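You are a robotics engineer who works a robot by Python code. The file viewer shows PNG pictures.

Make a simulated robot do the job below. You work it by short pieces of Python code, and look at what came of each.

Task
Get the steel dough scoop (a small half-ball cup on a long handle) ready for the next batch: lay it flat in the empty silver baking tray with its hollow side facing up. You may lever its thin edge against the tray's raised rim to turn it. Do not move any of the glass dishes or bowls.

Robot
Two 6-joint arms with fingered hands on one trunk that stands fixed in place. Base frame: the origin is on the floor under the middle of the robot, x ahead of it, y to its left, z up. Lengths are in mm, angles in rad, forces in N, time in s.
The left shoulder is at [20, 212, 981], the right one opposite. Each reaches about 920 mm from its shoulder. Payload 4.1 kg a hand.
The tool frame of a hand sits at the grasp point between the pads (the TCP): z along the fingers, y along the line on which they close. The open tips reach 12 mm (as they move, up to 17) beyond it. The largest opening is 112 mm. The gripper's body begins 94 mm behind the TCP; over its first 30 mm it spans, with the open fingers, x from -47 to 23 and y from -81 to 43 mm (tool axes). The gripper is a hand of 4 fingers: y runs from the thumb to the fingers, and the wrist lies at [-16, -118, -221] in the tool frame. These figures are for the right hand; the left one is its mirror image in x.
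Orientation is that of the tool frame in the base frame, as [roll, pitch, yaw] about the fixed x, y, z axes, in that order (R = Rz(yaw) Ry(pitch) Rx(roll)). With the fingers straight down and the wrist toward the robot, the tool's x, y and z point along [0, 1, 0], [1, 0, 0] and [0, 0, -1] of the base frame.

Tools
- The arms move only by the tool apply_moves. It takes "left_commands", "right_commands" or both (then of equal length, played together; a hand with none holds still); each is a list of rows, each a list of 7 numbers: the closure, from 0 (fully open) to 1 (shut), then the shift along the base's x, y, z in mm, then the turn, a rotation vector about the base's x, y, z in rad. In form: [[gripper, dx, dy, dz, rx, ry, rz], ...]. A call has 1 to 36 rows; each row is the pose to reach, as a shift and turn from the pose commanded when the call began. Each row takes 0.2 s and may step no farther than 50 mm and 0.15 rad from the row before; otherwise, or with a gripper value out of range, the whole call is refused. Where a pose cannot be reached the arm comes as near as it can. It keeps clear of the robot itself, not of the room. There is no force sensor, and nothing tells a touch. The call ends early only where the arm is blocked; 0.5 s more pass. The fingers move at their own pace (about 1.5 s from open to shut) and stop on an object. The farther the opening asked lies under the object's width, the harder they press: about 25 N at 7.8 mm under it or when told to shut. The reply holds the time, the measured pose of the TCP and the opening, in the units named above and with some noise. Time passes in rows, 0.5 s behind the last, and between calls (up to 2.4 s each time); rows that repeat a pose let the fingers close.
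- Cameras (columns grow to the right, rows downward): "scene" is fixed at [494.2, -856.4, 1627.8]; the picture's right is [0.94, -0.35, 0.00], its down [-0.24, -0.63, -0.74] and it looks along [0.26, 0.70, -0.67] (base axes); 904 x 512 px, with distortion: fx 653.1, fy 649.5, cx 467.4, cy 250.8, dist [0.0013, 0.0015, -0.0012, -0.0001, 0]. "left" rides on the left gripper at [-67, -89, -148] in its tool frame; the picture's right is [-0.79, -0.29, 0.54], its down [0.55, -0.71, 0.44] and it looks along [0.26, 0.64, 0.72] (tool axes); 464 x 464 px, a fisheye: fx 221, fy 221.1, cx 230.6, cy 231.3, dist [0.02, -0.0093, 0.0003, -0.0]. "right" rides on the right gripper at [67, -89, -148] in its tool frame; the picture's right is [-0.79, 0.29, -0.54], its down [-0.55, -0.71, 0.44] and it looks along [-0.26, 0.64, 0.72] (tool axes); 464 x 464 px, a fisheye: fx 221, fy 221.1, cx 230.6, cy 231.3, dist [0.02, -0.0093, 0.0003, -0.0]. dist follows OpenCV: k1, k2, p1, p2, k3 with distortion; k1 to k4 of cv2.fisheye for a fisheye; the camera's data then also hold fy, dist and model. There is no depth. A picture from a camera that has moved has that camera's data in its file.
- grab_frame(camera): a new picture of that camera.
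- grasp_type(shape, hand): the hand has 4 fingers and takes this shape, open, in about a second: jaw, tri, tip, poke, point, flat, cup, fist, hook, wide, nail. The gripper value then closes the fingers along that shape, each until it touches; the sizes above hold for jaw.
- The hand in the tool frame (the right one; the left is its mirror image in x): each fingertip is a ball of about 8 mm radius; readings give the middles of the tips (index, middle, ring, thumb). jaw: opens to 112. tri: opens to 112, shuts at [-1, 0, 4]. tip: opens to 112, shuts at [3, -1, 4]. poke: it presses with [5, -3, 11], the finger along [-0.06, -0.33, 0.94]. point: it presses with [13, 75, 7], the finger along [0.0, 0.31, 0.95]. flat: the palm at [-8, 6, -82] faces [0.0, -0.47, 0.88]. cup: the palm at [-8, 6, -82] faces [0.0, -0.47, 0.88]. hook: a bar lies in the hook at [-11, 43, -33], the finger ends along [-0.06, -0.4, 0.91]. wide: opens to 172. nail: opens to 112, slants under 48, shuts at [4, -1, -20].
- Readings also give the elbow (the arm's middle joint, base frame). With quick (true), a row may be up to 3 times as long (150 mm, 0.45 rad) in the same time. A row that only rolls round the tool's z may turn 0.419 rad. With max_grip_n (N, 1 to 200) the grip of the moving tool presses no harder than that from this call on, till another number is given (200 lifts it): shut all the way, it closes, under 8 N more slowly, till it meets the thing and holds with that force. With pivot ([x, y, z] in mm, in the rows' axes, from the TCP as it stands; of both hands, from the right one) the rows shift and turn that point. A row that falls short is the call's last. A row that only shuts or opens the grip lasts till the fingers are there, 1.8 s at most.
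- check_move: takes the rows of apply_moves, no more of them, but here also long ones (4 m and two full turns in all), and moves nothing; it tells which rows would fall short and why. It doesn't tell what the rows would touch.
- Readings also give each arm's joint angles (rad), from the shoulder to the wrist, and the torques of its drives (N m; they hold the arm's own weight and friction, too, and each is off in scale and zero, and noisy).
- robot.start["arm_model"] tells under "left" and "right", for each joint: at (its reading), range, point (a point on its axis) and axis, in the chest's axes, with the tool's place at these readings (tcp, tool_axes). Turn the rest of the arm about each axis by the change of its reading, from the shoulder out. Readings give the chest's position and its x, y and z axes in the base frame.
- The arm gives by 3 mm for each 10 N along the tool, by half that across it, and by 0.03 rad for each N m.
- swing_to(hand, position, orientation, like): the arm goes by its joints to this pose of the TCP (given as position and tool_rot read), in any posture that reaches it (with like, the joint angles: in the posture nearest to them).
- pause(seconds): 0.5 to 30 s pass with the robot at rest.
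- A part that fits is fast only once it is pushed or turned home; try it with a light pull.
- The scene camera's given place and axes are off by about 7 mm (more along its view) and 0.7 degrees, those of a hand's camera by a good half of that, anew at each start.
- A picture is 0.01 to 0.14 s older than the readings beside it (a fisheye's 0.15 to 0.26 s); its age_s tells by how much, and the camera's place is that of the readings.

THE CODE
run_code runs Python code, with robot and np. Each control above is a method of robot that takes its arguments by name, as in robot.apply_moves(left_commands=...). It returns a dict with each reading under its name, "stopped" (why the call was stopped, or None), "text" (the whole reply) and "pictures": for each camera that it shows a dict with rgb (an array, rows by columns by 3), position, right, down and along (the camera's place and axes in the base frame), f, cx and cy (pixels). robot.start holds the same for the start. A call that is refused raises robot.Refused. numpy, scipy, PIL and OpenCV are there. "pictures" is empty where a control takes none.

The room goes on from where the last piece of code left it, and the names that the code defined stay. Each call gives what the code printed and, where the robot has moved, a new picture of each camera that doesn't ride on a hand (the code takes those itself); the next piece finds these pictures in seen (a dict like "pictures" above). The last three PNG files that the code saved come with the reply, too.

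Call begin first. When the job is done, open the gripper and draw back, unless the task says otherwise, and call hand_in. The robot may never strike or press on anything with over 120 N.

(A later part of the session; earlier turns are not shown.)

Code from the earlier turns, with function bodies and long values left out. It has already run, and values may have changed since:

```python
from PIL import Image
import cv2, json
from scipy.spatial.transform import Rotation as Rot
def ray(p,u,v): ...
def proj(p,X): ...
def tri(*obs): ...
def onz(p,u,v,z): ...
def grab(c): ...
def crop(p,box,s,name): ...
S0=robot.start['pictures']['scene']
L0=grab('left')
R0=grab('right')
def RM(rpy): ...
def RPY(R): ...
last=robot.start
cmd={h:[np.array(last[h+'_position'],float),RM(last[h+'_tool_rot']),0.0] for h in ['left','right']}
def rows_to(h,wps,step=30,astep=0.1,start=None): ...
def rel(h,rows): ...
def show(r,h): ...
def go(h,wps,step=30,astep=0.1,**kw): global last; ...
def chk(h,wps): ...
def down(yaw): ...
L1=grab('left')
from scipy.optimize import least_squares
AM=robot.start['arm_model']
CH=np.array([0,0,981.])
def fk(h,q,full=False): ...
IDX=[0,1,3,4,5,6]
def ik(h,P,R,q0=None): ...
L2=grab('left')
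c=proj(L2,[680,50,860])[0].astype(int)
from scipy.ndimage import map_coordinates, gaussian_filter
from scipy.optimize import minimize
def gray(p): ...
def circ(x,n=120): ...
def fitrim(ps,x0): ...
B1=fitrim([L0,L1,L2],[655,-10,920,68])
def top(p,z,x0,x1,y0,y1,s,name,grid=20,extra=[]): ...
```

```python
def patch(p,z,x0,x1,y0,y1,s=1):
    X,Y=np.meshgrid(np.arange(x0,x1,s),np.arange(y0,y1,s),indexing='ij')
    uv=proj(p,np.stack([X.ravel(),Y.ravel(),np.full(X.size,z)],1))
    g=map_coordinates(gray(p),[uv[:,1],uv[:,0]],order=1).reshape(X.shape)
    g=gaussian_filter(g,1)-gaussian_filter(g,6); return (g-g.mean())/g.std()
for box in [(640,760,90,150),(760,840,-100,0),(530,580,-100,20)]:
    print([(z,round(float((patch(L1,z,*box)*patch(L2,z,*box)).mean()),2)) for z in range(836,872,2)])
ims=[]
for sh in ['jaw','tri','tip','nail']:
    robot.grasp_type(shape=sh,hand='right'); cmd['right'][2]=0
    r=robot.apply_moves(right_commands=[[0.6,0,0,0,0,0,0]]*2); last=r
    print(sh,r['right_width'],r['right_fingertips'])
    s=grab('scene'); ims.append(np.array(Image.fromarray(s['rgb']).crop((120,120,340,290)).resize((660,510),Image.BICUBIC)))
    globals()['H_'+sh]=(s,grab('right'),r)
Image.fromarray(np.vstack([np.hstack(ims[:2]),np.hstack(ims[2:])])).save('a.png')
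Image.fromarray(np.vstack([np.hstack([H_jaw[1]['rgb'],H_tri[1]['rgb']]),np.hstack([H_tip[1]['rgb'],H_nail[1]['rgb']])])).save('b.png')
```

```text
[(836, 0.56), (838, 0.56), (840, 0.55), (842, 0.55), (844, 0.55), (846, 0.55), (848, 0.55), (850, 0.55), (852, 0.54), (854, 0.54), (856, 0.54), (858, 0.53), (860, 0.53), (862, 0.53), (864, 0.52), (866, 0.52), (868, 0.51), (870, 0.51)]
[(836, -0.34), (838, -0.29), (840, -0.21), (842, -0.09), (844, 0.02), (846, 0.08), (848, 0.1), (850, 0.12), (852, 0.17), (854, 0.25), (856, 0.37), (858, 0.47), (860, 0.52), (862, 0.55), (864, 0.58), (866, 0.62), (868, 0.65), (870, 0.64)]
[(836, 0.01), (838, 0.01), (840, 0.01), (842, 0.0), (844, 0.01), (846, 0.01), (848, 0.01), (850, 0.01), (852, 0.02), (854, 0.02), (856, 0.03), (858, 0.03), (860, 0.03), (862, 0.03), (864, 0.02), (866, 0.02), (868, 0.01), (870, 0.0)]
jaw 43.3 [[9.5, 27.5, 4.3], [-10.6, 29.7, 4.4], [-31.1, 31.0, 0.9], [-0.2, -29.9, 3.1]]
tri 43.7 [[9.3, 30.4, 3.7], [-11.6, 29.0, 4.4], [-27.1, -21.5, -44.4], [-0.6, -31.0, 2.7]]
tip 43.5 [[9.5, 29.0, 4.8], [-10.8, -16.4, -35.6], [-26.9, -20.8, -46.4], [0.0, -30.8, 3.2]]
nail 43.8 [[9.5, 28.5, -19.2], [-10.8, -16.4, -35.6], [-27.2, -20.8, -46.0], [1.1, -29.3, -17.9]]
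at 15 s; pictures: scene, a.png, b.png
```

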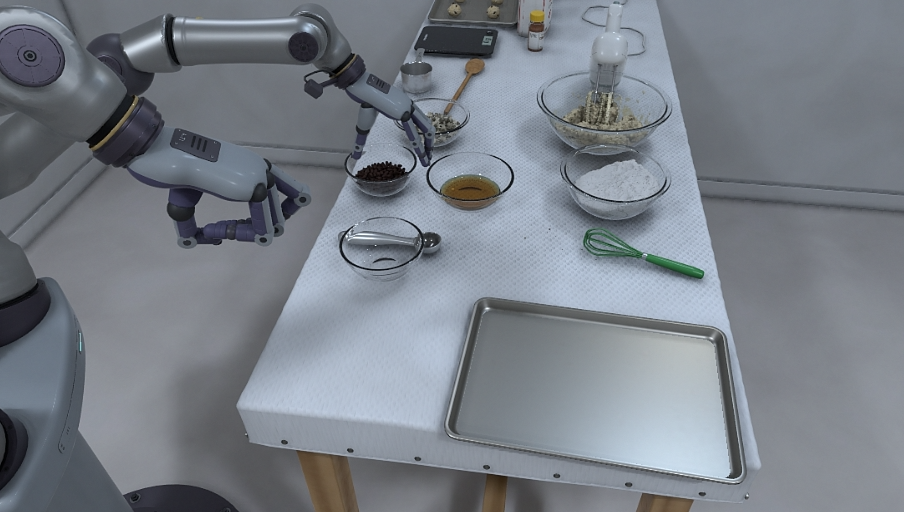

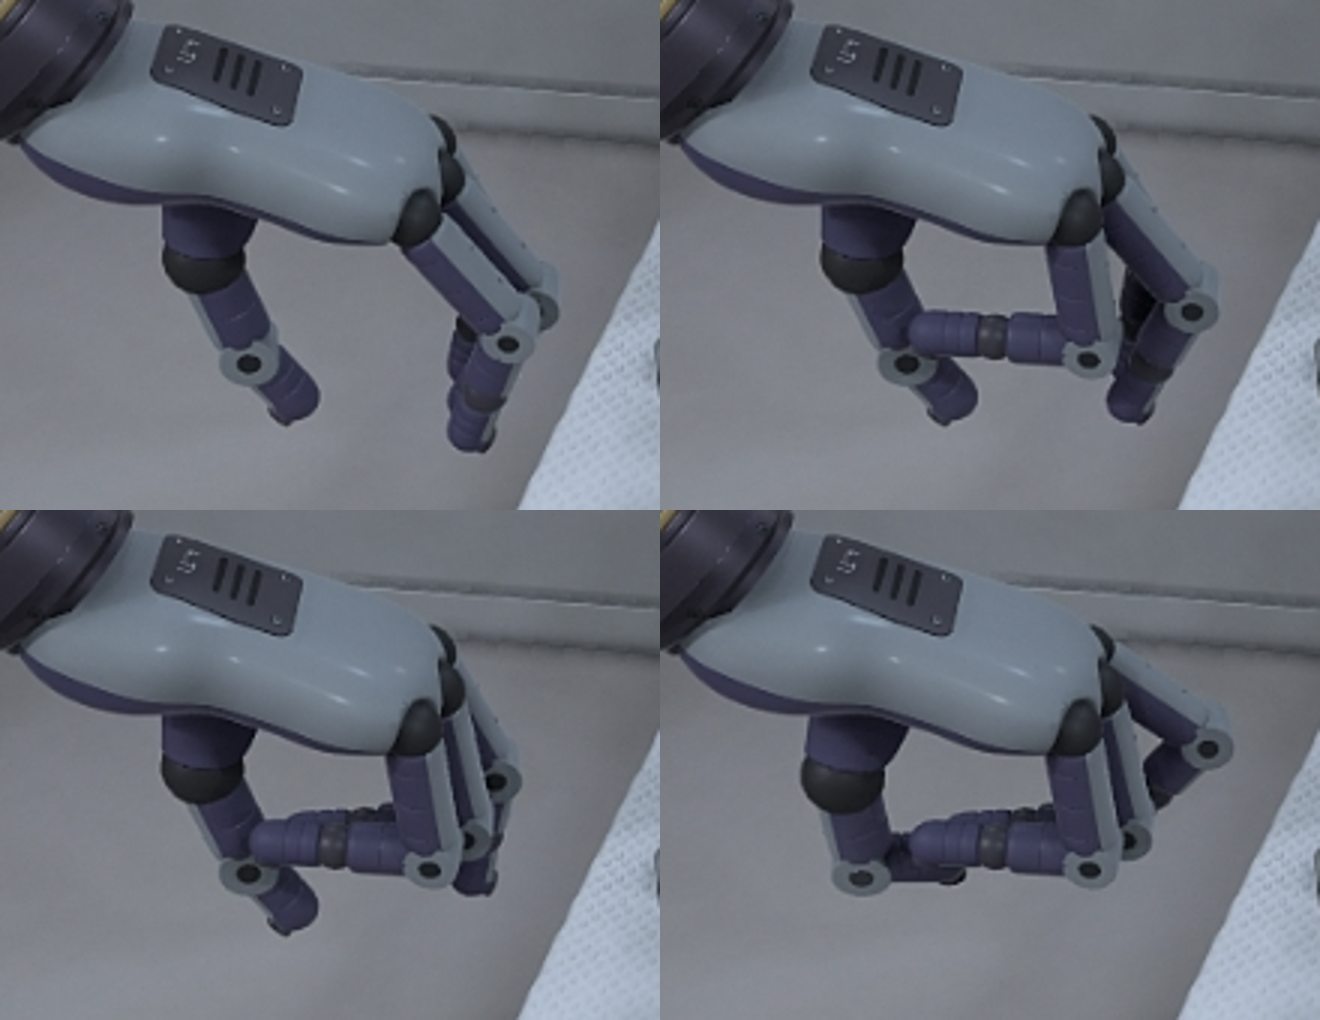

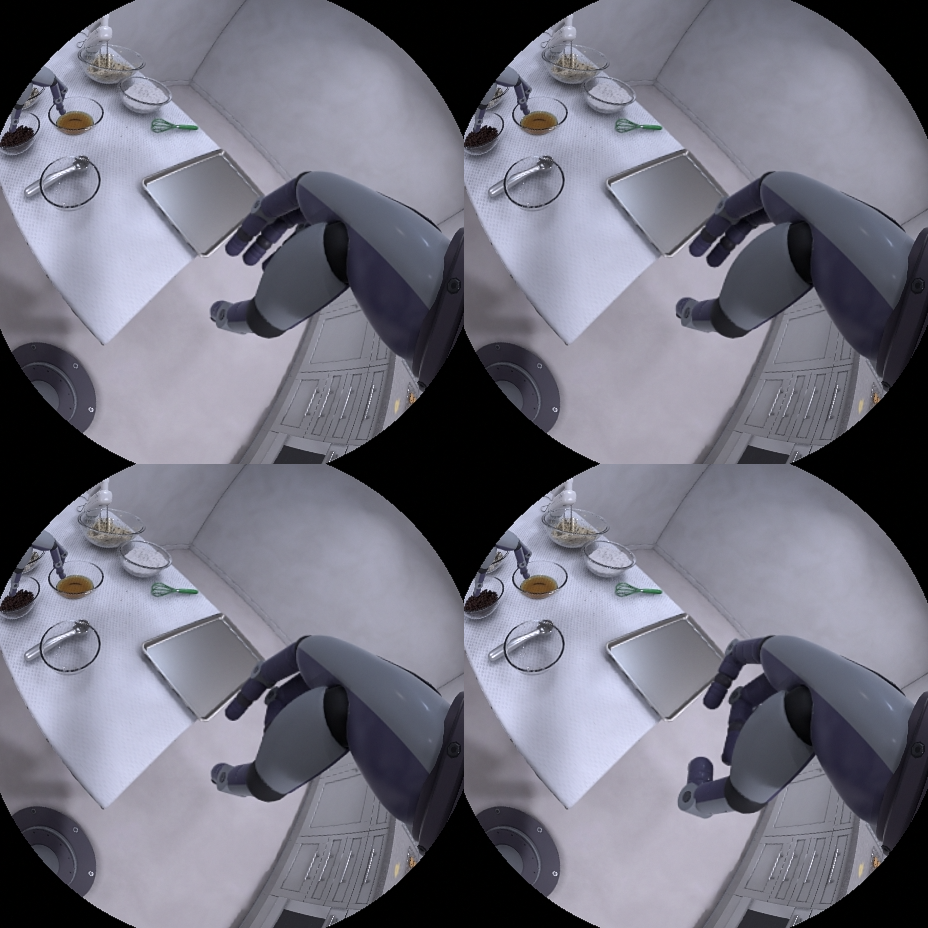

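```python
robot.grasp_type(shape='jaw',hand='right')
r=robot.apply_moves(right_commands=[[0.62,0,0,0,0,0,0]]*2); last=r; cmd['right'][2]=0.62
s,rc,rr=H_jaw
Pt=np.array(rr['right_position']);Rt=RM(rr['right_tool_rot'])
tips=np.array(rr['right_fingertips'])
print(proj(s,tips@Rt.T+Pt), proj(rc,tips@Rt.T+Pt))
def onx(p,u,v,x):
    o,d=ray(p,u,v);o=Rt.T@(o-Pt);d=Rt.T@d;return (o+d*(x-o[0])/d[0]).round(1)
off=proj(s,tips[3]@Rt.T+Pt)[0]-np.array([293/3+119.67,397/3+119.67]);print(off)
for n,(u,v),x in [('ip',(248,362),-9),('mcp',(204,258),0),('ringtip',(470,428),-31),('ringpip',(508,343),-42),('ringmcp',(415,218),-40)]:
    print(n,onx(s,u/3+119.67+off[0],v/3+119.67+off[1],x))
im=Image.fromarray(rc['rgb']).crop((180,150,400,370)).resize((880,880),Image.BICUBIC);a=np.array(im)
for u,v in proj(rc,tips@Rt.T+Pt): cv2.circle(a,(int((u-180+.5)*4),int((v-150+.5)*4)),4,(255,0,0),-1)
Image.fromarray(a).save('a.png')
```

```text
[[276.59553421 225.53400273]
 [277.94786754 237.39303515]
 [277.75843575 247.50013235]
 [219.82021441 236.41924608]] [[227.20039475 247.92995924]
 [245.00291033 257.56592866]
 [263.91811713 266.10906416]
 [216.10507068 309.80239958]]
[  2.48354774 -15.58408725]
ip [ -9.  -37.7 -21. ]
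mcp [  0.  -42.8 -58.7]
ringtip [-31.   32.2   0.2]
ringpip [-42.   52.8 -43.1]
ringmcp [-40.   33.9 -93.3]
at 18 s; pictures: scene, a.png
```

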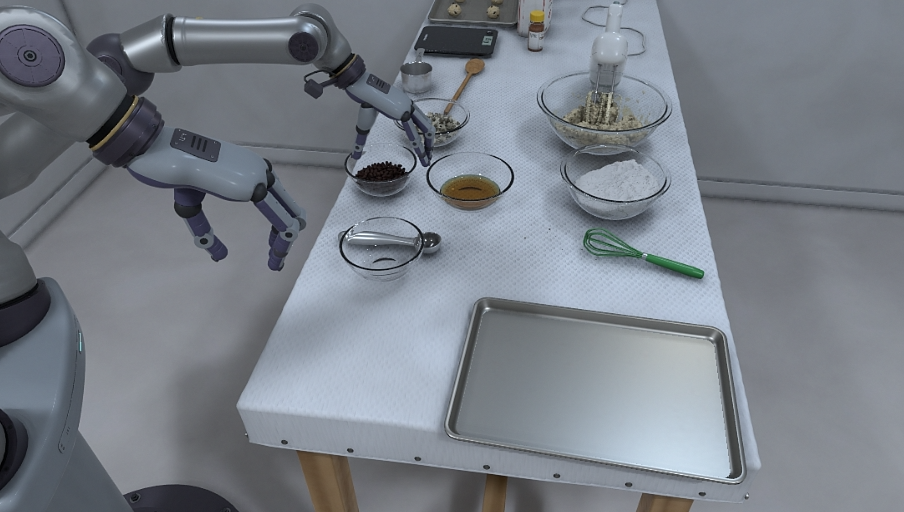

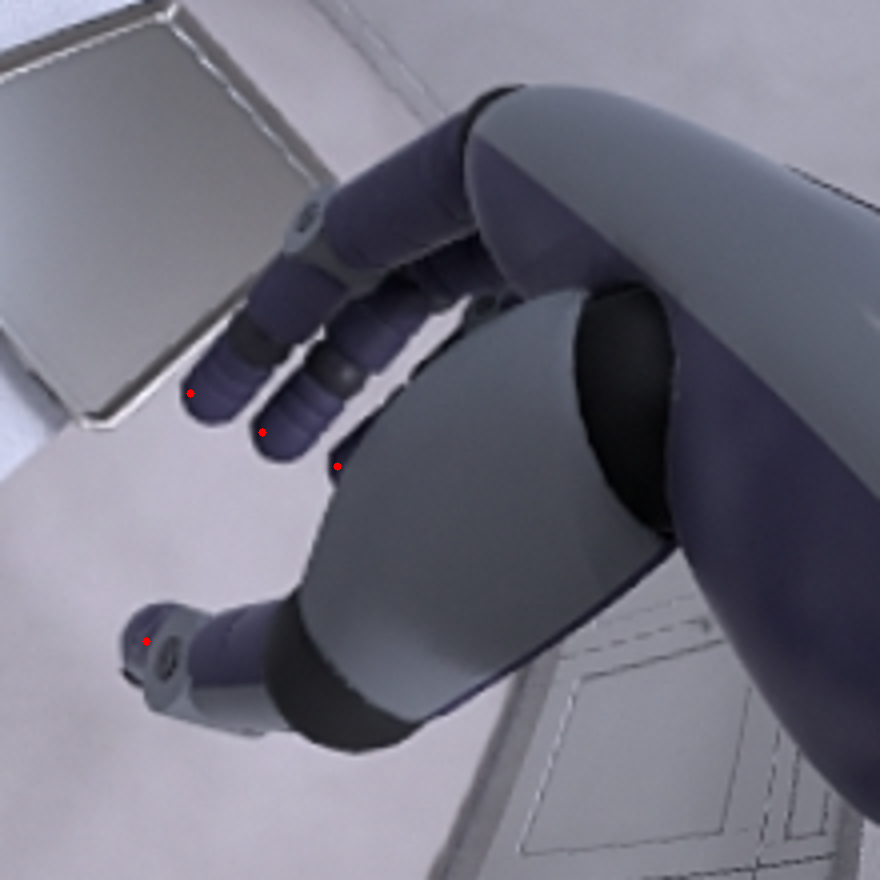

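```python
views=[('scene',S0),('left',L0),('left',L1),('left',L2),('right',R0)]
for P,y in [([520,380,1060],-0.7)]: print(ik('left',np.array(P),down(y)))
for P,y in [([560,-150,1080],0.3),([600,0,1030],0.8),([615,80,1000],1.1),([620,77,862],1.1)]: print(ik('right',np.array(P),down(y)))
go('left',[([680,180,1040],None,0),([540,380,1060],down(-0.6),0)])
L3=grab('left');views.append(('left',L3))
go('right',[([560,-150,1080],down(0.3),None)])
R1=grab('right');views.append(('right',R1))
go('right',[([600,0,1030],down(0.8),None)])
R2=grab('right');views.append(('right',R2))
L4=grab('left');S1=grab('scene');st1=last
Image.fromarray(np.vstack([np.hstack([L3['rgb'],L4['rgb']]),np.hstack([R1['rgb'],R2['rgb']])])).save('a.png')
```

```text
(array([ 0.179,  0.339,  0.   ,  1.207,  0.189,  1.142, -1.005]), 0.0)
(array([-0.394,  0.343,  0.   ,  1.604, -0.508,  0.717,  0.289]), 0.0)
(array([-0.49 ,  0.689,  0.   ,  1.213, -0.114,  0.796, -0.327]), 0.0)
(array([-0.526,  0.955,  0.   ,  0.802,  0.072,  1.026, -0.651]), 0.0)
(array([-0.448,  1.035,  0.   ,  1.084,  0.143,  0.674, -0.8  ]), 0.0)
left [541.4, 380.0, 1061.0] [3.133, -0.001, 0.977] w 111.7 q [0.157, 0.36, 0.0, 1.196, 0.141, 1.072, -0.883] stop None t 21.0
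right [560.7, -149.5, 1078.3] [-3.136, 0.0, 1.873] w 41.7 q [-0.394, 0.351, 0.0, 1.597, -0.504, 0.723, 0.286] stop None t 22.9
right [601.6, 2.2, 1031.4] [-3.139, 0.0, 2.369] w 41.7 q [-0.494, 0.695, 0.0, 1.199, -0.119, 0.806, -0.321] stop None t 24.6
at 25 s; pictures: scene, a.png
```

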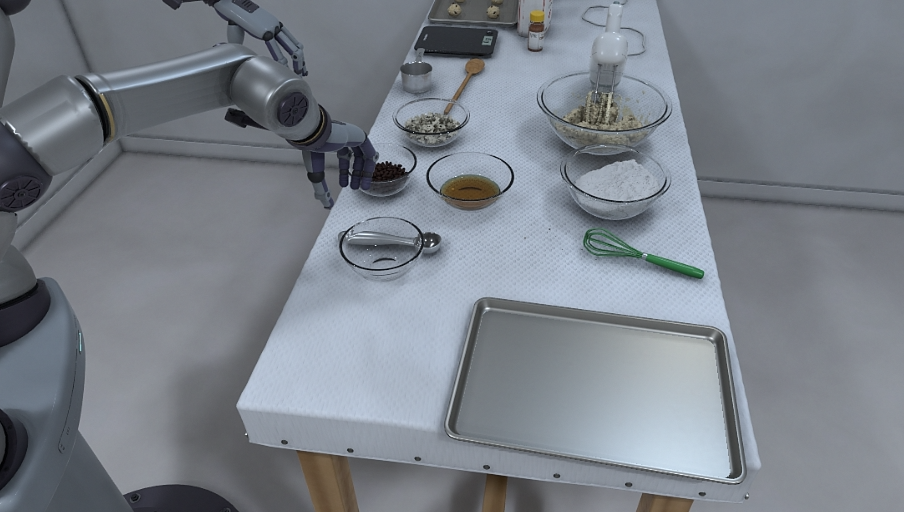

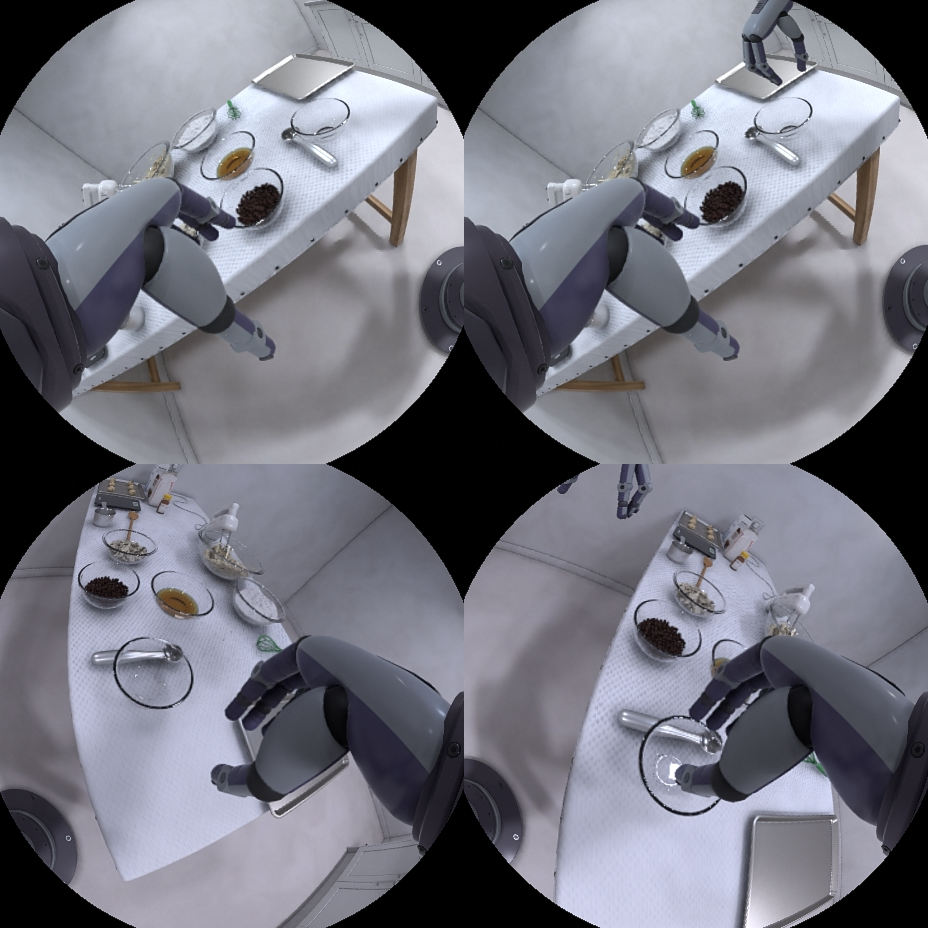

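```python
go('right',[([620,80,1000],down(1.1),None)])
R3=grab('right');views.append(('right',R3))
L5=grab('left');S2=grab('scene');st2=last
def tipsW(r,h): return np.array(r[h+'_fingertips'])@RM(r[h+'_tool_rot']).T+np.array(r[h+'_position'])
def tiles(items,name,half=16,s=9,ncol=4):
    T=[]
    for p,X in items:
        u,v=proj(p,X)[0];u0,v0=int(round(u))-half,int(round(v))-half
        a=np.array(Image.fromarray(p['rgb']).crop((u0,v0,u0+2*half,v0+2*half)).resize((2*half*s,)*2,Image.BICUBIC))
        a=(255*(a/255)**0.6).astype(np.uint8)
        cv2.circle(a,(int((u-u0+.5)*s),int((v-v0+.5)*s)),3,(255,0,0),-1)
        cv2.circle(a,(int((u-u0+.5)*s),int((v-v0+.5)*s)),int(8*p['f']/np.linalg.norm(X-p['position'])*s),(255,0,0),1)
        T.append(a)
    while len(T)%ncol: T.append(T[0]*0)
    Image.fromarray(np.vstack([np.hstack(T[i:i+ncol]) for i in range(0,len(T),ncol)])).save(name)
tw=tipsW(st2,'right');tl=tipsW(st2,'left');t0=tipsW(robot.start,'right');tl0=tipsW(robot.start,'left')
items=[(R3,tw[0]),(R3,tw[1]),(R3,tw[3]),(R0,t0[0]),(R0,t0[1]),(R0,t0[3]),(L5,tl[0]),(L5,tl[1]),(L5,tl[3]),(S2,tw[3]),(S0,tl0[3]),(L5,tw[3])]
tiles(items,'a.png')
crop(R3,(0,0,464,464),2,'b.png')
```

```text
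right [621.4, 81.3, 998.9] [3.141, 0.002, 2.668] w 41.7 q [-0.524, 0.984, 0.0, 0.744, 0.07, 1.052, -0.649] stop None t 25.8
at 26 s; pictures: scene, a.png, b.png
```

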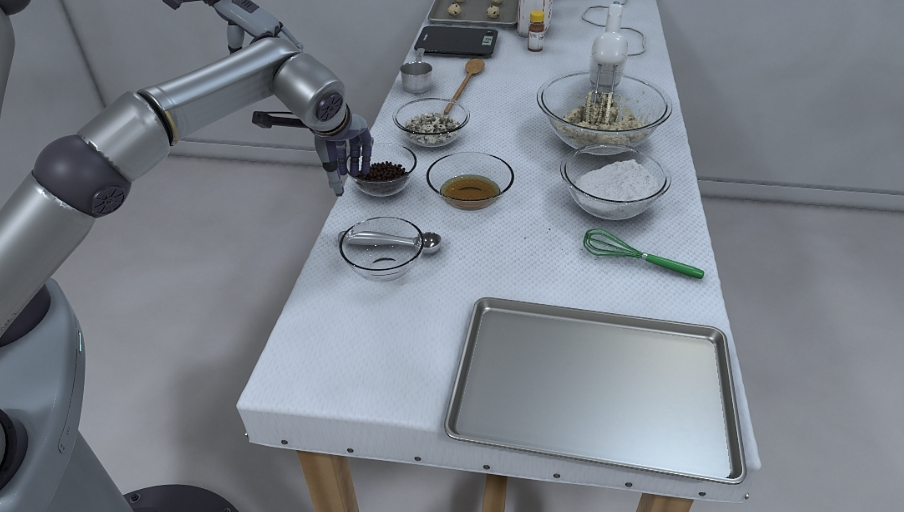

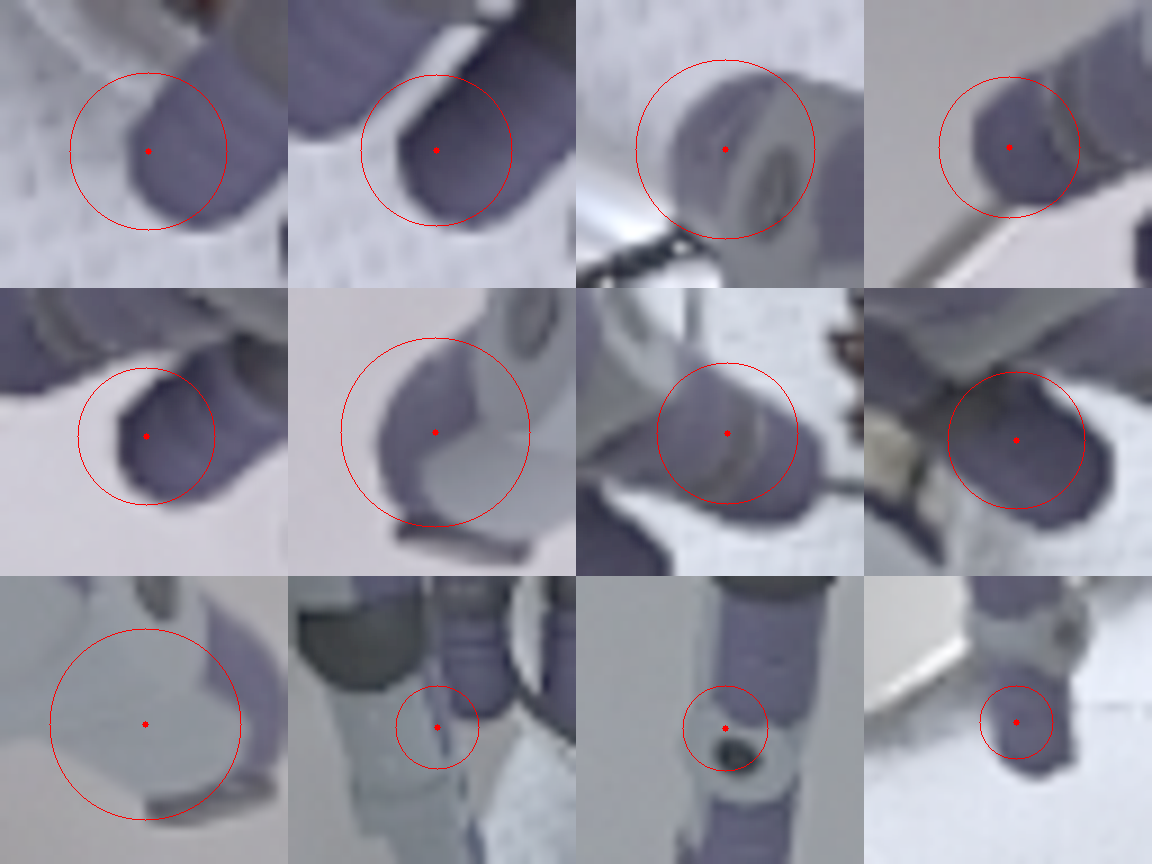

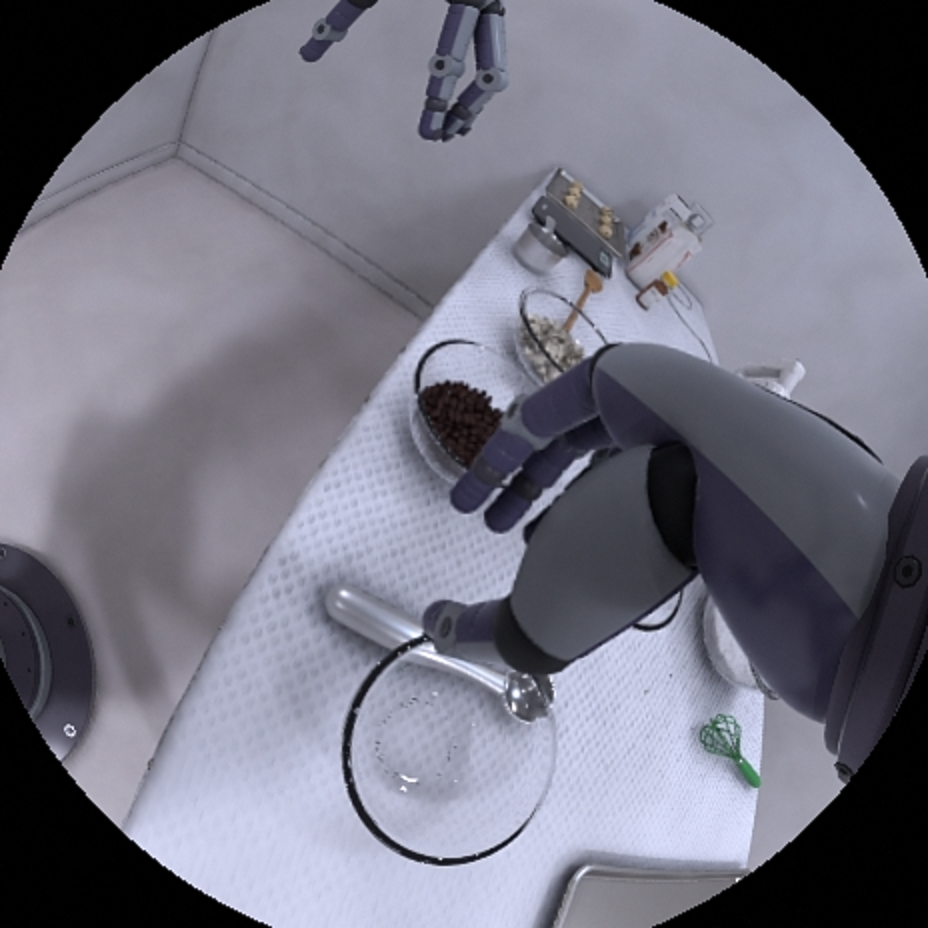

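```python
def corr(p,x):
    q=dict(p);A=np.stack([p['right'],p['down'],p['along']],1)
    q['position']=p['position']+A@x[:3];A2=A@Rot.from_rotvec(x[3:]).as_matrix()
    q['right'],q['down'],q['along']=A2.T;return q
CAL={c:np.zeros(6) for c in ['scene','left','right']}
def C(p,c): return corr(p,CAL[c])
marks=[]
for c,(p,X),o in [('right',items[0],(5.6,1)),('right',items[1],(3.3,1.4)),('right',items[2],(4.1,1.4)),('right',items[3],(2.9,-.3)),('right',items[4],(3.8,1)),('right',items[5],(4.1,1.4)),('left',items[6],(4,3.7)),('left',items[7],(3.9,3.1)),('left',items[11],(2.1,2))]:
    marks.append((c,p,X,proj(p,X)[0]+o))
marks.append(('right',R3,tl[3],np.array([155.5,25.3])))
hj=tipsW(H_jaw[2],'right')
marks.append(('scene',S0,hj[3],np.array([217.3,252.0])));marks.append(('scene',S0,hj[2],np.array([276.3,262.3])))
marks.append(('scene',S0,tl0[3],np.array([235.5,125.5])))
# point features
feats={'whisk':[('scene',S0,702,275),('left',L0,256,118),('right',R0,196.5,127.5),('left',L1,251,129.5),('left',L2,237.5,105.5),('right',R3,378,392)]}
# rim points picked by hand-free search, started from rough circles
def rimpts(p,x,w,n=60):
    g=gaussian_filter(gray(p),0.6);uv=proj(p,circ(x,n));c=uv.mean(0);out=[]
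    tg=np.roll(uv,-1,0)-np.roll(uv,1,0);nr=np.stack([tg[:,1],-tg[:,0]],1);nr/=np.linalg.norm(nr,axis=1)[:,None]
    t=np.arange(-w,w+.01,.25)
    for a,b in zip(uv,nr):
        f=lambda d:map_coordinates(g,[a[1]+b[1]*(t+d),a[0]+b[0]*(t+d)],order=1)
        s=np.minimum(f(-3.5),f(3.5))-f(0);i=s.argmax()
        if s[i]>45 and 0<i<len(t)-1: out.append(a+b*t[i])
    return np.array(out).reshape(-1,2)
print(fitrim([L1,L2,R1,R2],[712,222,912,66]), fitrim([L1,R0,R1],[850,120,915,78]))
```

```text
(array([717.1, 228.9, 912.9,  68.3]), np.float64(-80.6486665925049)) (array([868.8, 126. , 917. ,  82.3]), np.float64(-49.8143363746898))
at 26 s; pictures: none, as the robot has not moved
```

```python
RIM=np.array([[658.4,-11,913,68.5],[717,229,913,68.3],[868.8,126,917,82.3]])
W0=tri(*[(p,u,v) for c,p,u,v in feats['whisk']])[0]
names=['scene','left','right']
def unpack(z):
    return {c:z[6*i:6*i+6] for i,c in enumerate(names)},z[18:30].reshape(3,4),z[30:33],z[33:].reshape(-1,6)
z=np.r_[np.zeros(18),RIM.ravel(),W0,np.zeros(6*len(views))]
def cam(z,i):
    cal,_,_,dv=unpack(z);c,p=views[i];return corr(corr(p,cal[c]),dv[i])
def resid(z,obs):
    cal,rim,W,dv=unpack(z);out=[]
    for c in names:
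        s=(np.array([4,4,6,.008,.008,.008]) if c=='scene' else np.array([2.5,2.5,3.5,.005,.005,.005]))
        out.append(cal[c]/s)
    out.append((dv/np.array([.5,.5,.5,.0015,.0015,.0015])).ravel())
    for c,p,X,uv in marks: out.append((proj(corr(p,cal[c]),X)[0]-uv)/0.9)
    for c,p,u,v in feats['whisk']: out.append((proj(corr(p,cal[c]),W)[0]-[u,v])/1.5)
    for i,k,pts in obs:
        p=cam(z,i);o=p['position'];A=np.stack([p['right'],p['down'],p['along']],1);d=pts@A.T
        t=(rim[k,2]-o[2])/d[:,2];X=o+d*t[:,None];v=X[:,:2]-rim[k,:2];r=np.linalg.norm(v,axis=1)
        tg=np.stack([-v[:,1]/r,v[:,0]/r,0*r],1);nn=np.cross(tg,d);nn/=np.linalg.norm(nn,axis=1)[:,None]
        e=(r-rim[k,3])*np.abs((nn[:,:2]*v/r[:,None]).sum(1))
        out.append(e/t*p['f']/1.2)
    return np.concatenate(out)
z=least_squares(resid,z,args=([],),x_scale='jac').x; z[18:30]=RIM.ravel()
for w in [9,4,3]:
    obs=[]
    for i,(c,p) in enumerate(views):
        for k in range(3):
            pts=rimpts(cam(z,i),unpack(z)[1][k],w)
            if len(pts)>8:
                A=np.stack([p['right'],p['down'],p['along']],1)
                obs.append((i,k,np.array([np.linalg.solve(A,ray(p,*a)[1]) for a in pts])))
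    s=least_squares(resid,z,args=(obs,),loss='cauchy',x_scale='jac',max_nfev=25);z=s.x
    print(w,np.median(np.abs(s.fun)),len(s.fun))
cal,RIM,W,dv=unpack(z);CAL.update(cal)
np.set_printoptions(suppress=True,precision=3,linewidth=160)
print(CAL,RIM)
for c,p,X,uv in marks: print(c,proj(C(p,c),X)[0]-uv)
T=[]
for i in [0,3,8]:
    p=cam(z,i);a=np.array(Image.fromarray(p['rgb']).resize((p['rgb'].shape[1]*3,p['rgb'].shape[0]*3),Image.BICUBIC))
    for k in range(3):
        for u,v in proj(p,circ(RIM[k],40)): cv2.circle(a,(int(u*3+1),int(v*3+1)),1,(255,0,0),-1)
    u,v=proj(p,[660,20,890])[0]*3;T.append(np.array(Image.fromarray(a).crop((int(u)-250,int(v)-250,int(u)+250,int(v)+250))))
Image.fromarray(np.hstack(T)).save('a.png')
```

```text
9 0.17305535102342162 989
4 0.18002017453447977 953
3 0.1937078148469147 938
{'scene': array([ 2.344, -4.055,  5.06 ,  0.019, -0.003, -0.007]), 'left': array([-4.195, -2.923, -6.633,  0.001,  0.   ,  0.001]), 'right': array([-2.677, -0.033,  2.091,  0.002, -0.003,  0.002])} [[658.225 -11.351 918.436  68.999]
 [718.555 231.594 917.451  69.288]
 [868.573 127.267 917.711  81.779]]
right [-1.867 -0.332]
right [ 0.55 -0.7 ]
right [0.137 0.074]
right [0.59  0.667]
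right [-0.224 -0.573]
right [0.305 0.759]
left [ 0.226 -0.346]
left [ 0.653 -0.182]
left [-1.176  1.529]
right [-0.546  0.639]
scene [ 0.691 -1.086]
scene [-0.298  0.252]
scene [-1.192  0.32 ]
at 26 s; pictures: a.png
```

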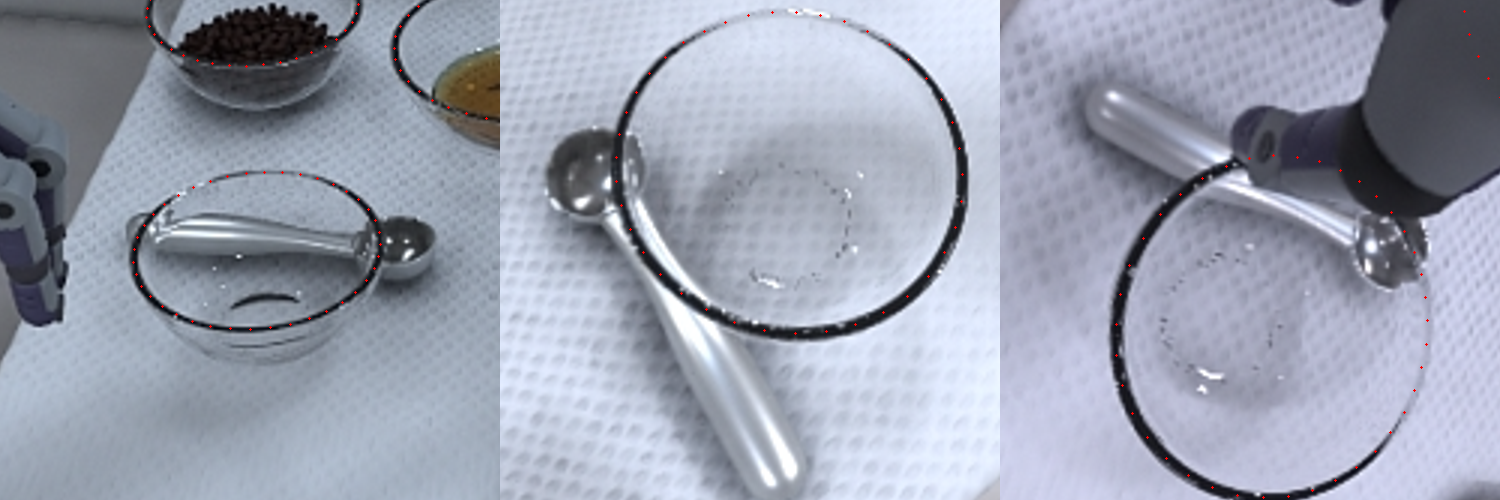

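```python
V={n:cam(z,i) for i,n in enumerate(['S0','L0','L1','L2','R0','L3','R1','R2','R3'])}
for a,b,box in [('L2','R3',(610,660,110,160)),('L2','R2',(610,680,110,160)),('L2','R1',(760,840,-100,0)),('L2','R2',(530,575,-80,20)),('R1','R2',(530,640,-200,-120))]:
    zs=np.arange(836,872,1.);sc=[float((patch(V[a],zz,*box)*patch(V[b],zz,*box)).mean()) for zz in zs]
    print(a,b,zs[np.argmax(sc)],np.round(sc,2)[::2])
T=[top(V[n],866,580,790,-30,120,3,'x.png') for n in ['L2','L3','L1','R2','R3','R1']]
Image.fromarray(np.vstack([np.hstack(T[:3]),np.hstack(T[3:])])).save('a.png')
import os;os.remove('x.png')
```

```text
L2 R3 858.0 [ 0.04  0.03 -0.02 -0.08 -0.11 -0.08  0.02  0.2   0.42  0.65  0.84  0.93  0.9   0.74  0.51  0.27  0.08 -0.04]
L2 R2 859.0 [-0.27 -0.22 -0.2  -0.23 -0.27 -0.29 -0.23 -0.06  0.19  0.48  0.74  0.89  0.86  0.67  0.38  0.07 -0.15 -0.25]
L2 R1 871.0 [-0.06 -0.05 -0.04 -0.04 -0.05 -0.07 -0.09 -0.08 -0.05 -0.01  0.04  0.08  0.07 -0.   -0.08 -0.11 -0.07  0.03]
L2 R2 852.0 [-0.04 -0.04 -0.03 -0.01  0.    0.02  0.03  0.05  0.05  0.04  0.02  0.   -0.01 -0.02 -0.02 -0.02 -0.01  0.  ]
R1 R2 859.0 [-0.2  -0.15 -0.07  0.03  0.14  0.26  0.39  0.5   0.61  0.71  0.77  0.81  0.81  0.77  0.7   0.6   0.48  0.34]
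at 26 s; pictures: a.png
```

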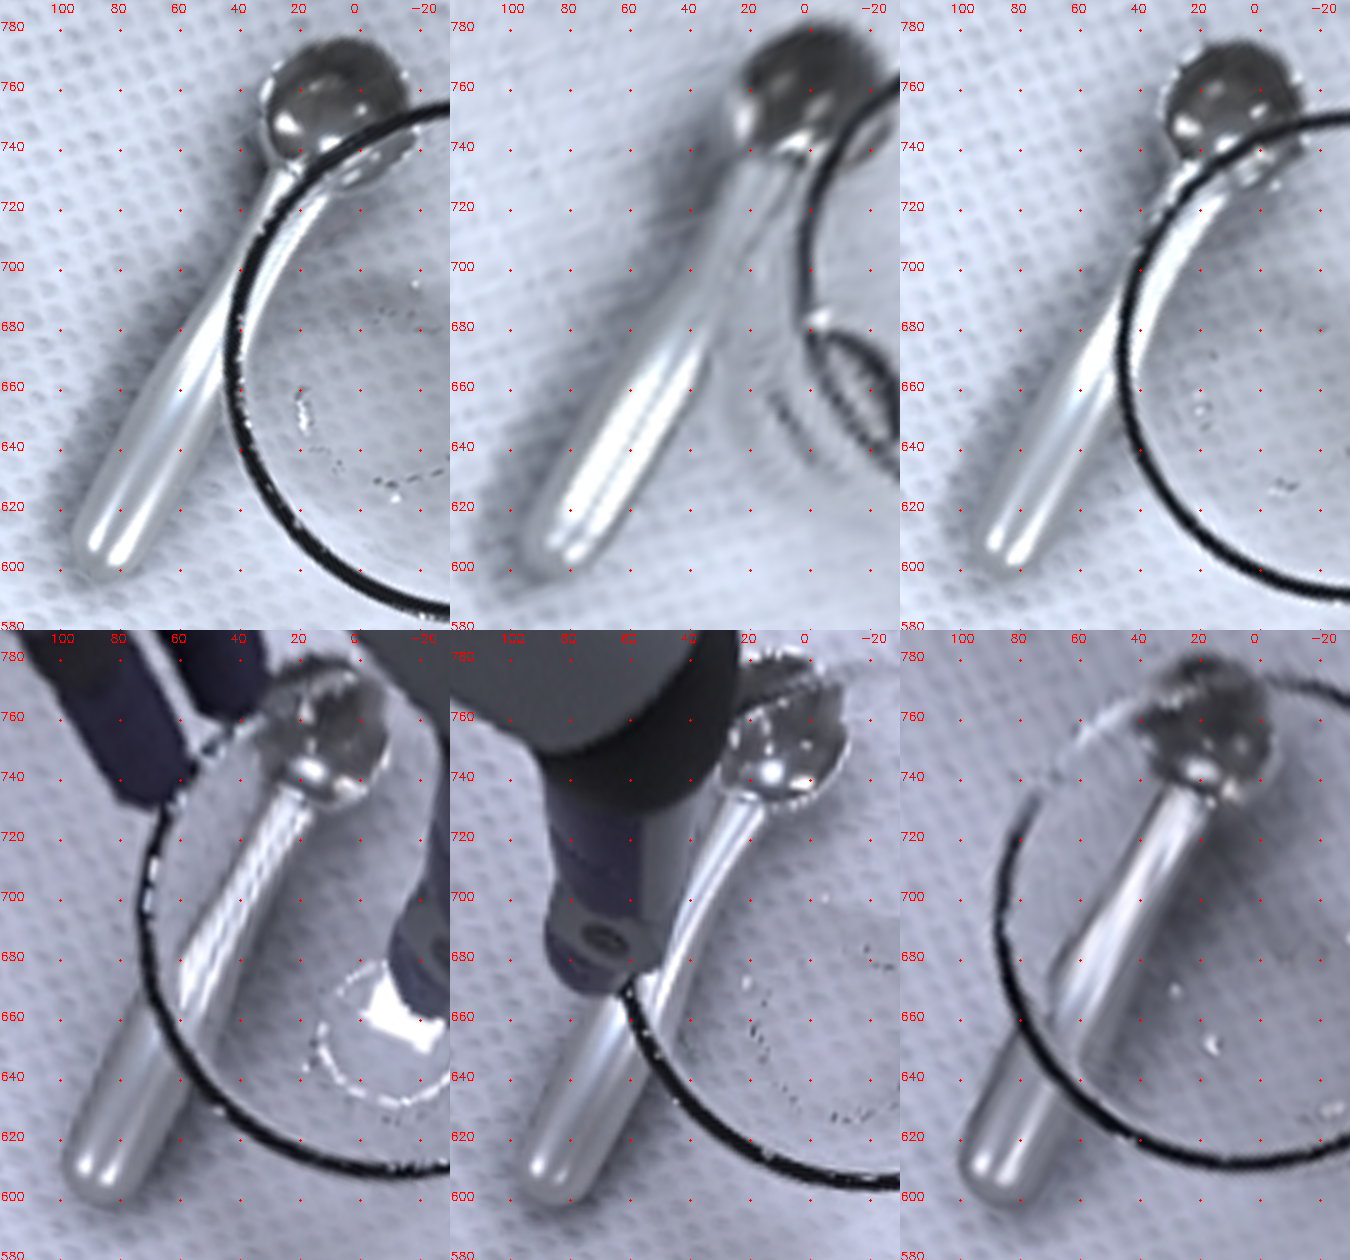

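```python
ZT=858.7
T=[top(V[n],871,585,685,30,120,5,'a.png',grid=10) for n in ['L2','L3','L1','R2','R3','R1']]
Image.fromarray(np.vstack([np.hstack(T[:3]),np.hstack(T[3:])])).save('a.png')
# thumb joints in tool frame
def totool(X,r,h='right'): return (RM(r[h+'_tool_rot']).T@(np.array(X)-r[h+'_position'])).round(1)
sc,rc,rr=H_jaw;sc=C(sc,'scene');rc=C(rc,'right')
print('mcp',totool(tri((sc,187.7,206),(rc,180+345/4-.4,150+668/4-.4))[0],rr))
print('ip',totool(tri((sc,202.7,238),(rc,180+190/4-.4,150+665/4-.4))[0],rr))
crop(L5,(280,40,400,160),8,'b.png')
```

```text
mcp [  1.2 -44.5 -56.1]
ip [  1.7 -39.3 -15. ]
at 26 s; pictures: a.png, b.png
```

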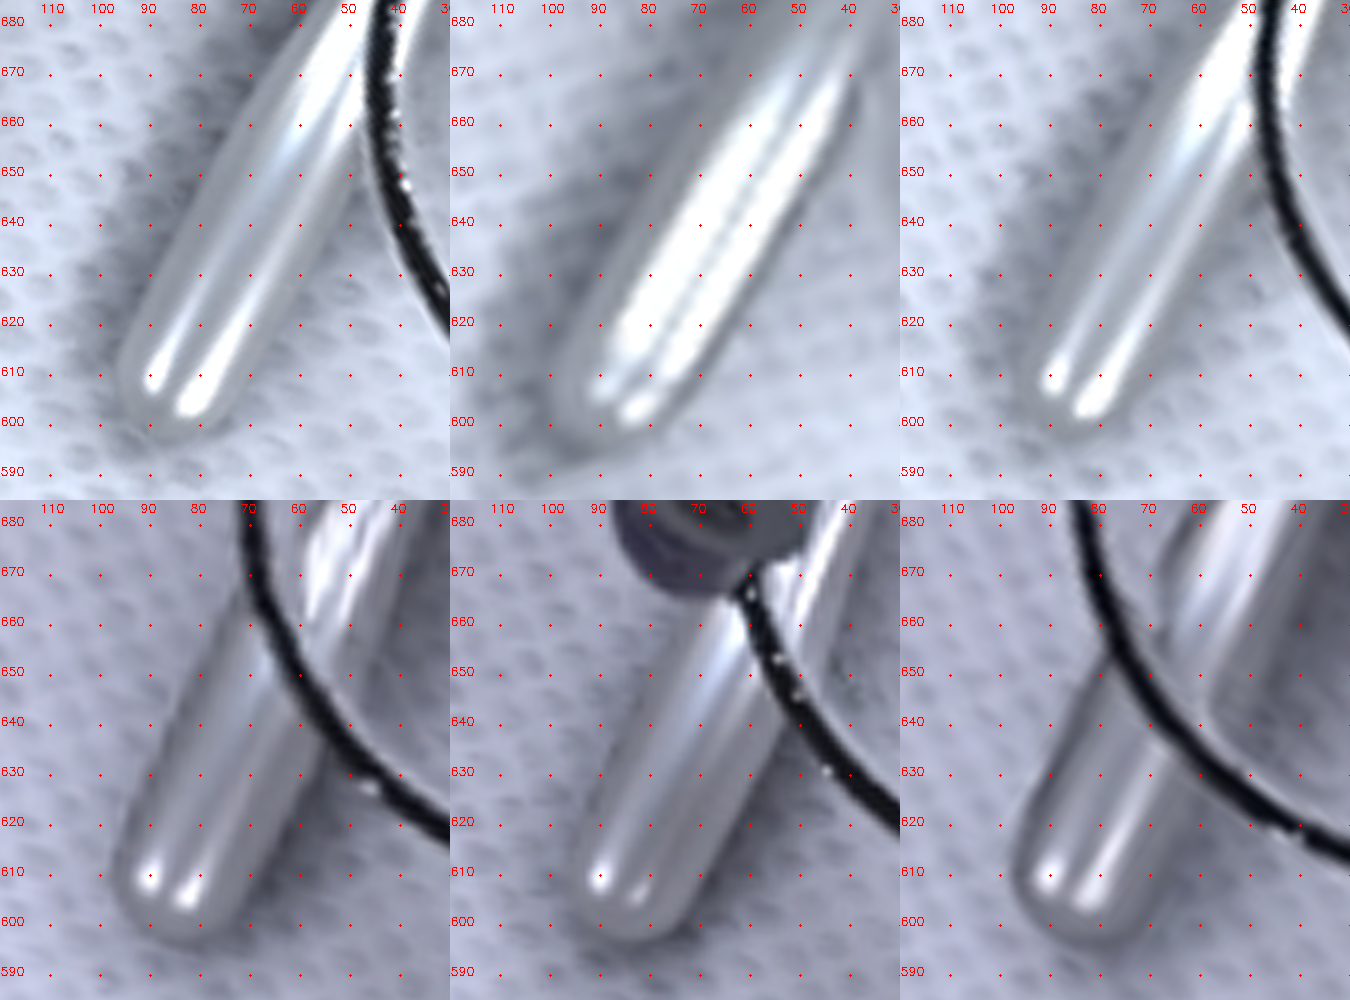

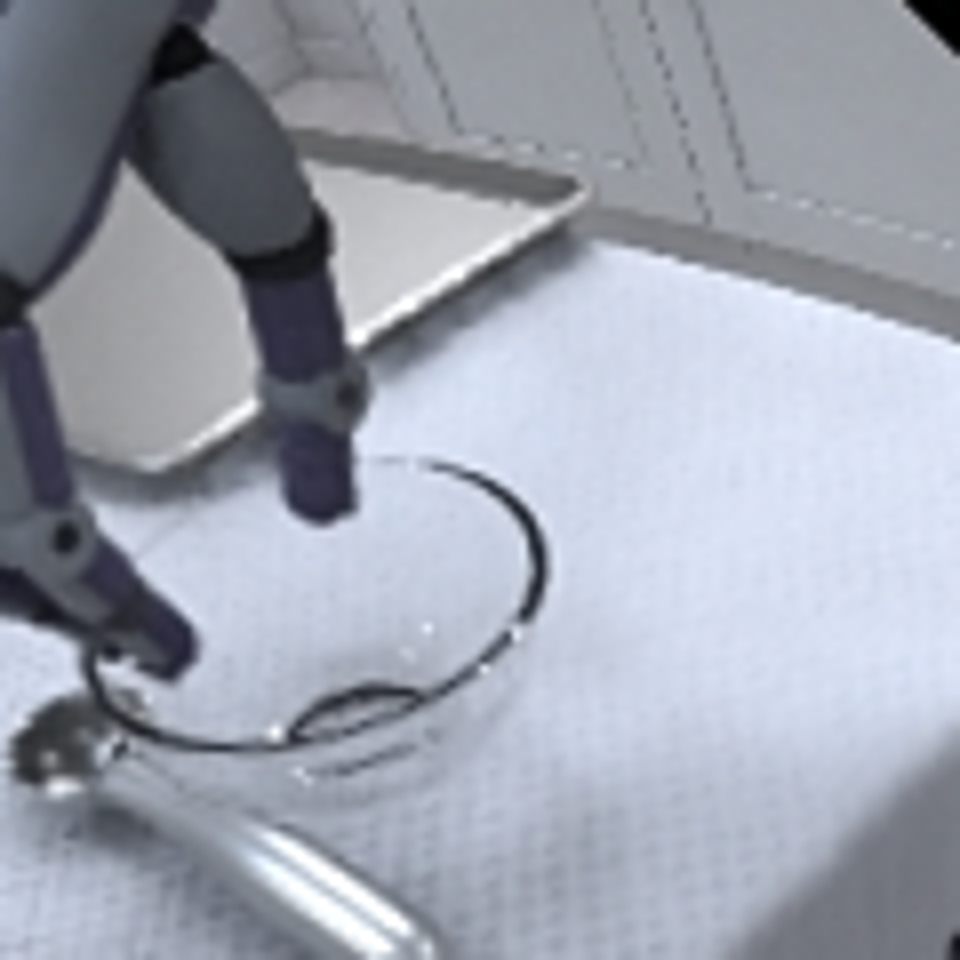

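```python
for zz in [872]:
    T=[top(V[n],zz,600,1000,-520,-100,1.5,'a.png',grid=50) for n in ['S0','R0','L1']]
Image.fromarray(np.hstack(T)).save('a.png')
dd=np.array([np.cos(np.radians(-27)),np.sin(np.radians(-27)),0]);nn=np.array([-dd[1],dd[0],0]);UP=np.array([0,0,1.])
TIP=np.array([608.5,83.5,871])-12*dd
def graspR(back,roll,yaw=0):
    R=down(np.radians(63+yaw))
    return Rot.from_rotvec(-nn*np.radians(back)).as_matrix()@Rot.from_rotvec(-dd*np.radians(roll)).as_matrix()@R
def chain(pts):
    o=[]
    for a,b in zip(pts[:-1],pts[1:]): o+= [np.array(a)+(np.array(b)-np.array(a))*t for t in np.linspace(0,1,8)]
    return np.array(o)
TH=chain([(0,-30,3,9),(0,-39.5,-17,12),(0,-41,-30,11),(0,-44.5,-56,13),(0,-48,-80,18),(0,-50,-100,18)])
FI=np.vstack([chain([(x0,30,z0,8.5),(x1,53,-43,11),(x1,34,-93,11)]) for x0,x1,z0 in [(9.5,12,4),(-10.6,-11,4),(-31,-35,1)]])
def bowlsurf(c):
    o=[]
    for dr,zz in [(2.5,919.5),(2.5,916),(-1,905),(-6,890),(-14,875),(-25,862)]: o.append(circ([c[0],c[1],zz,c[3]+dr],180))
    return np.vstack(o)
BS=[bowlsurf(c) for c in RIM]
def clear(P,R):
    res=[]
    for S,k in [(TH,0),(FI,1)]:
        X=S[:,:3]@R.T+P
        res.append(round(float((np.linalg.norm(X[:,None]-BS[k][None],axis=2)-S[:,3:]).min()),1))
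    return res
tp=np.array([[8,20,4.3],[-10.6,20,4.4],[-30,20,.9],[0,-20,3.1]])
for s0 in [20,25]:
  for back,roll in [(0,0),(8,0),(8,6),(12,6),(16,6),(12,10)]:
    R=graspR(back,roll);P=TIP+dd*s0+nn*4+UP*4
    print(s0,back,roll,clear(P,R),'tips z',((tp@R.T+P)[:,2]-871).round(1),'s',((tp@R.T+P-TIP)@dd).round(0),ik('right',P,R)[1])
```

```text
20 0 0 [-1.0, 42.7] tips z [-0.3 -0.4  3.1  0.9] s [12. 31. 50. 20.] 0.0
20 8 0 [4.9, 42.4] tips z [-1.4  1.1  7.3  0.9] s [13. 31. 50. 20.] 0.0
20 8 6 [6.6, 38.1] tips z [-3.4 -0.9  5.2  3. ] s [13. 31. 50. 20.] 0.0
20 12 6 [9.3, 38.0] tips z [-3.9 -0.1  7.3  3. ] s [13. 32. 50. 20.] 0.0
20 16 6 [11.8, 37.9] tips z [-4.3  0.7  9.4  3. ] s [14. 32. 50. 20.] 0.0
20 12 10 [10.3, 35.6] tips z [-5.2 -1.4  6.   4.4] s [14. 32. 50. 20.] 0.0
25 0 0 [-5.8, 42.3] tips z [-0.3 -0.4  3.1  0.9] s [17. 36. 55. 25.] 0.0
25 8 0 [0.1, 42.7] tips z [-1.4  1.1  7.3  0.9] s [18. 36. 55. 25.] 0.0
25 8 6 [1.9, 38.5] tips z [-3.4 -0.9  5.2  3. ] s [18. 36. 55. 25.] 0.0
25 12 6 [4.6, 38.3] tips z [-3.9 -0.1  7.3  3. ] s [18. 37. 55. 25.] 0.0
25 16 6 [7.2, 38.1] tips z [-4.3  0.7  9.4  3. ] s [19. 37. 55. 25.] 0.0
25 12 10 [5.7, 35.9] tips z [-5.2 -1.4  6.   4.4] s [19. 37. 55. 25.] 0.0
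at 26 s; pictures: a.png
```

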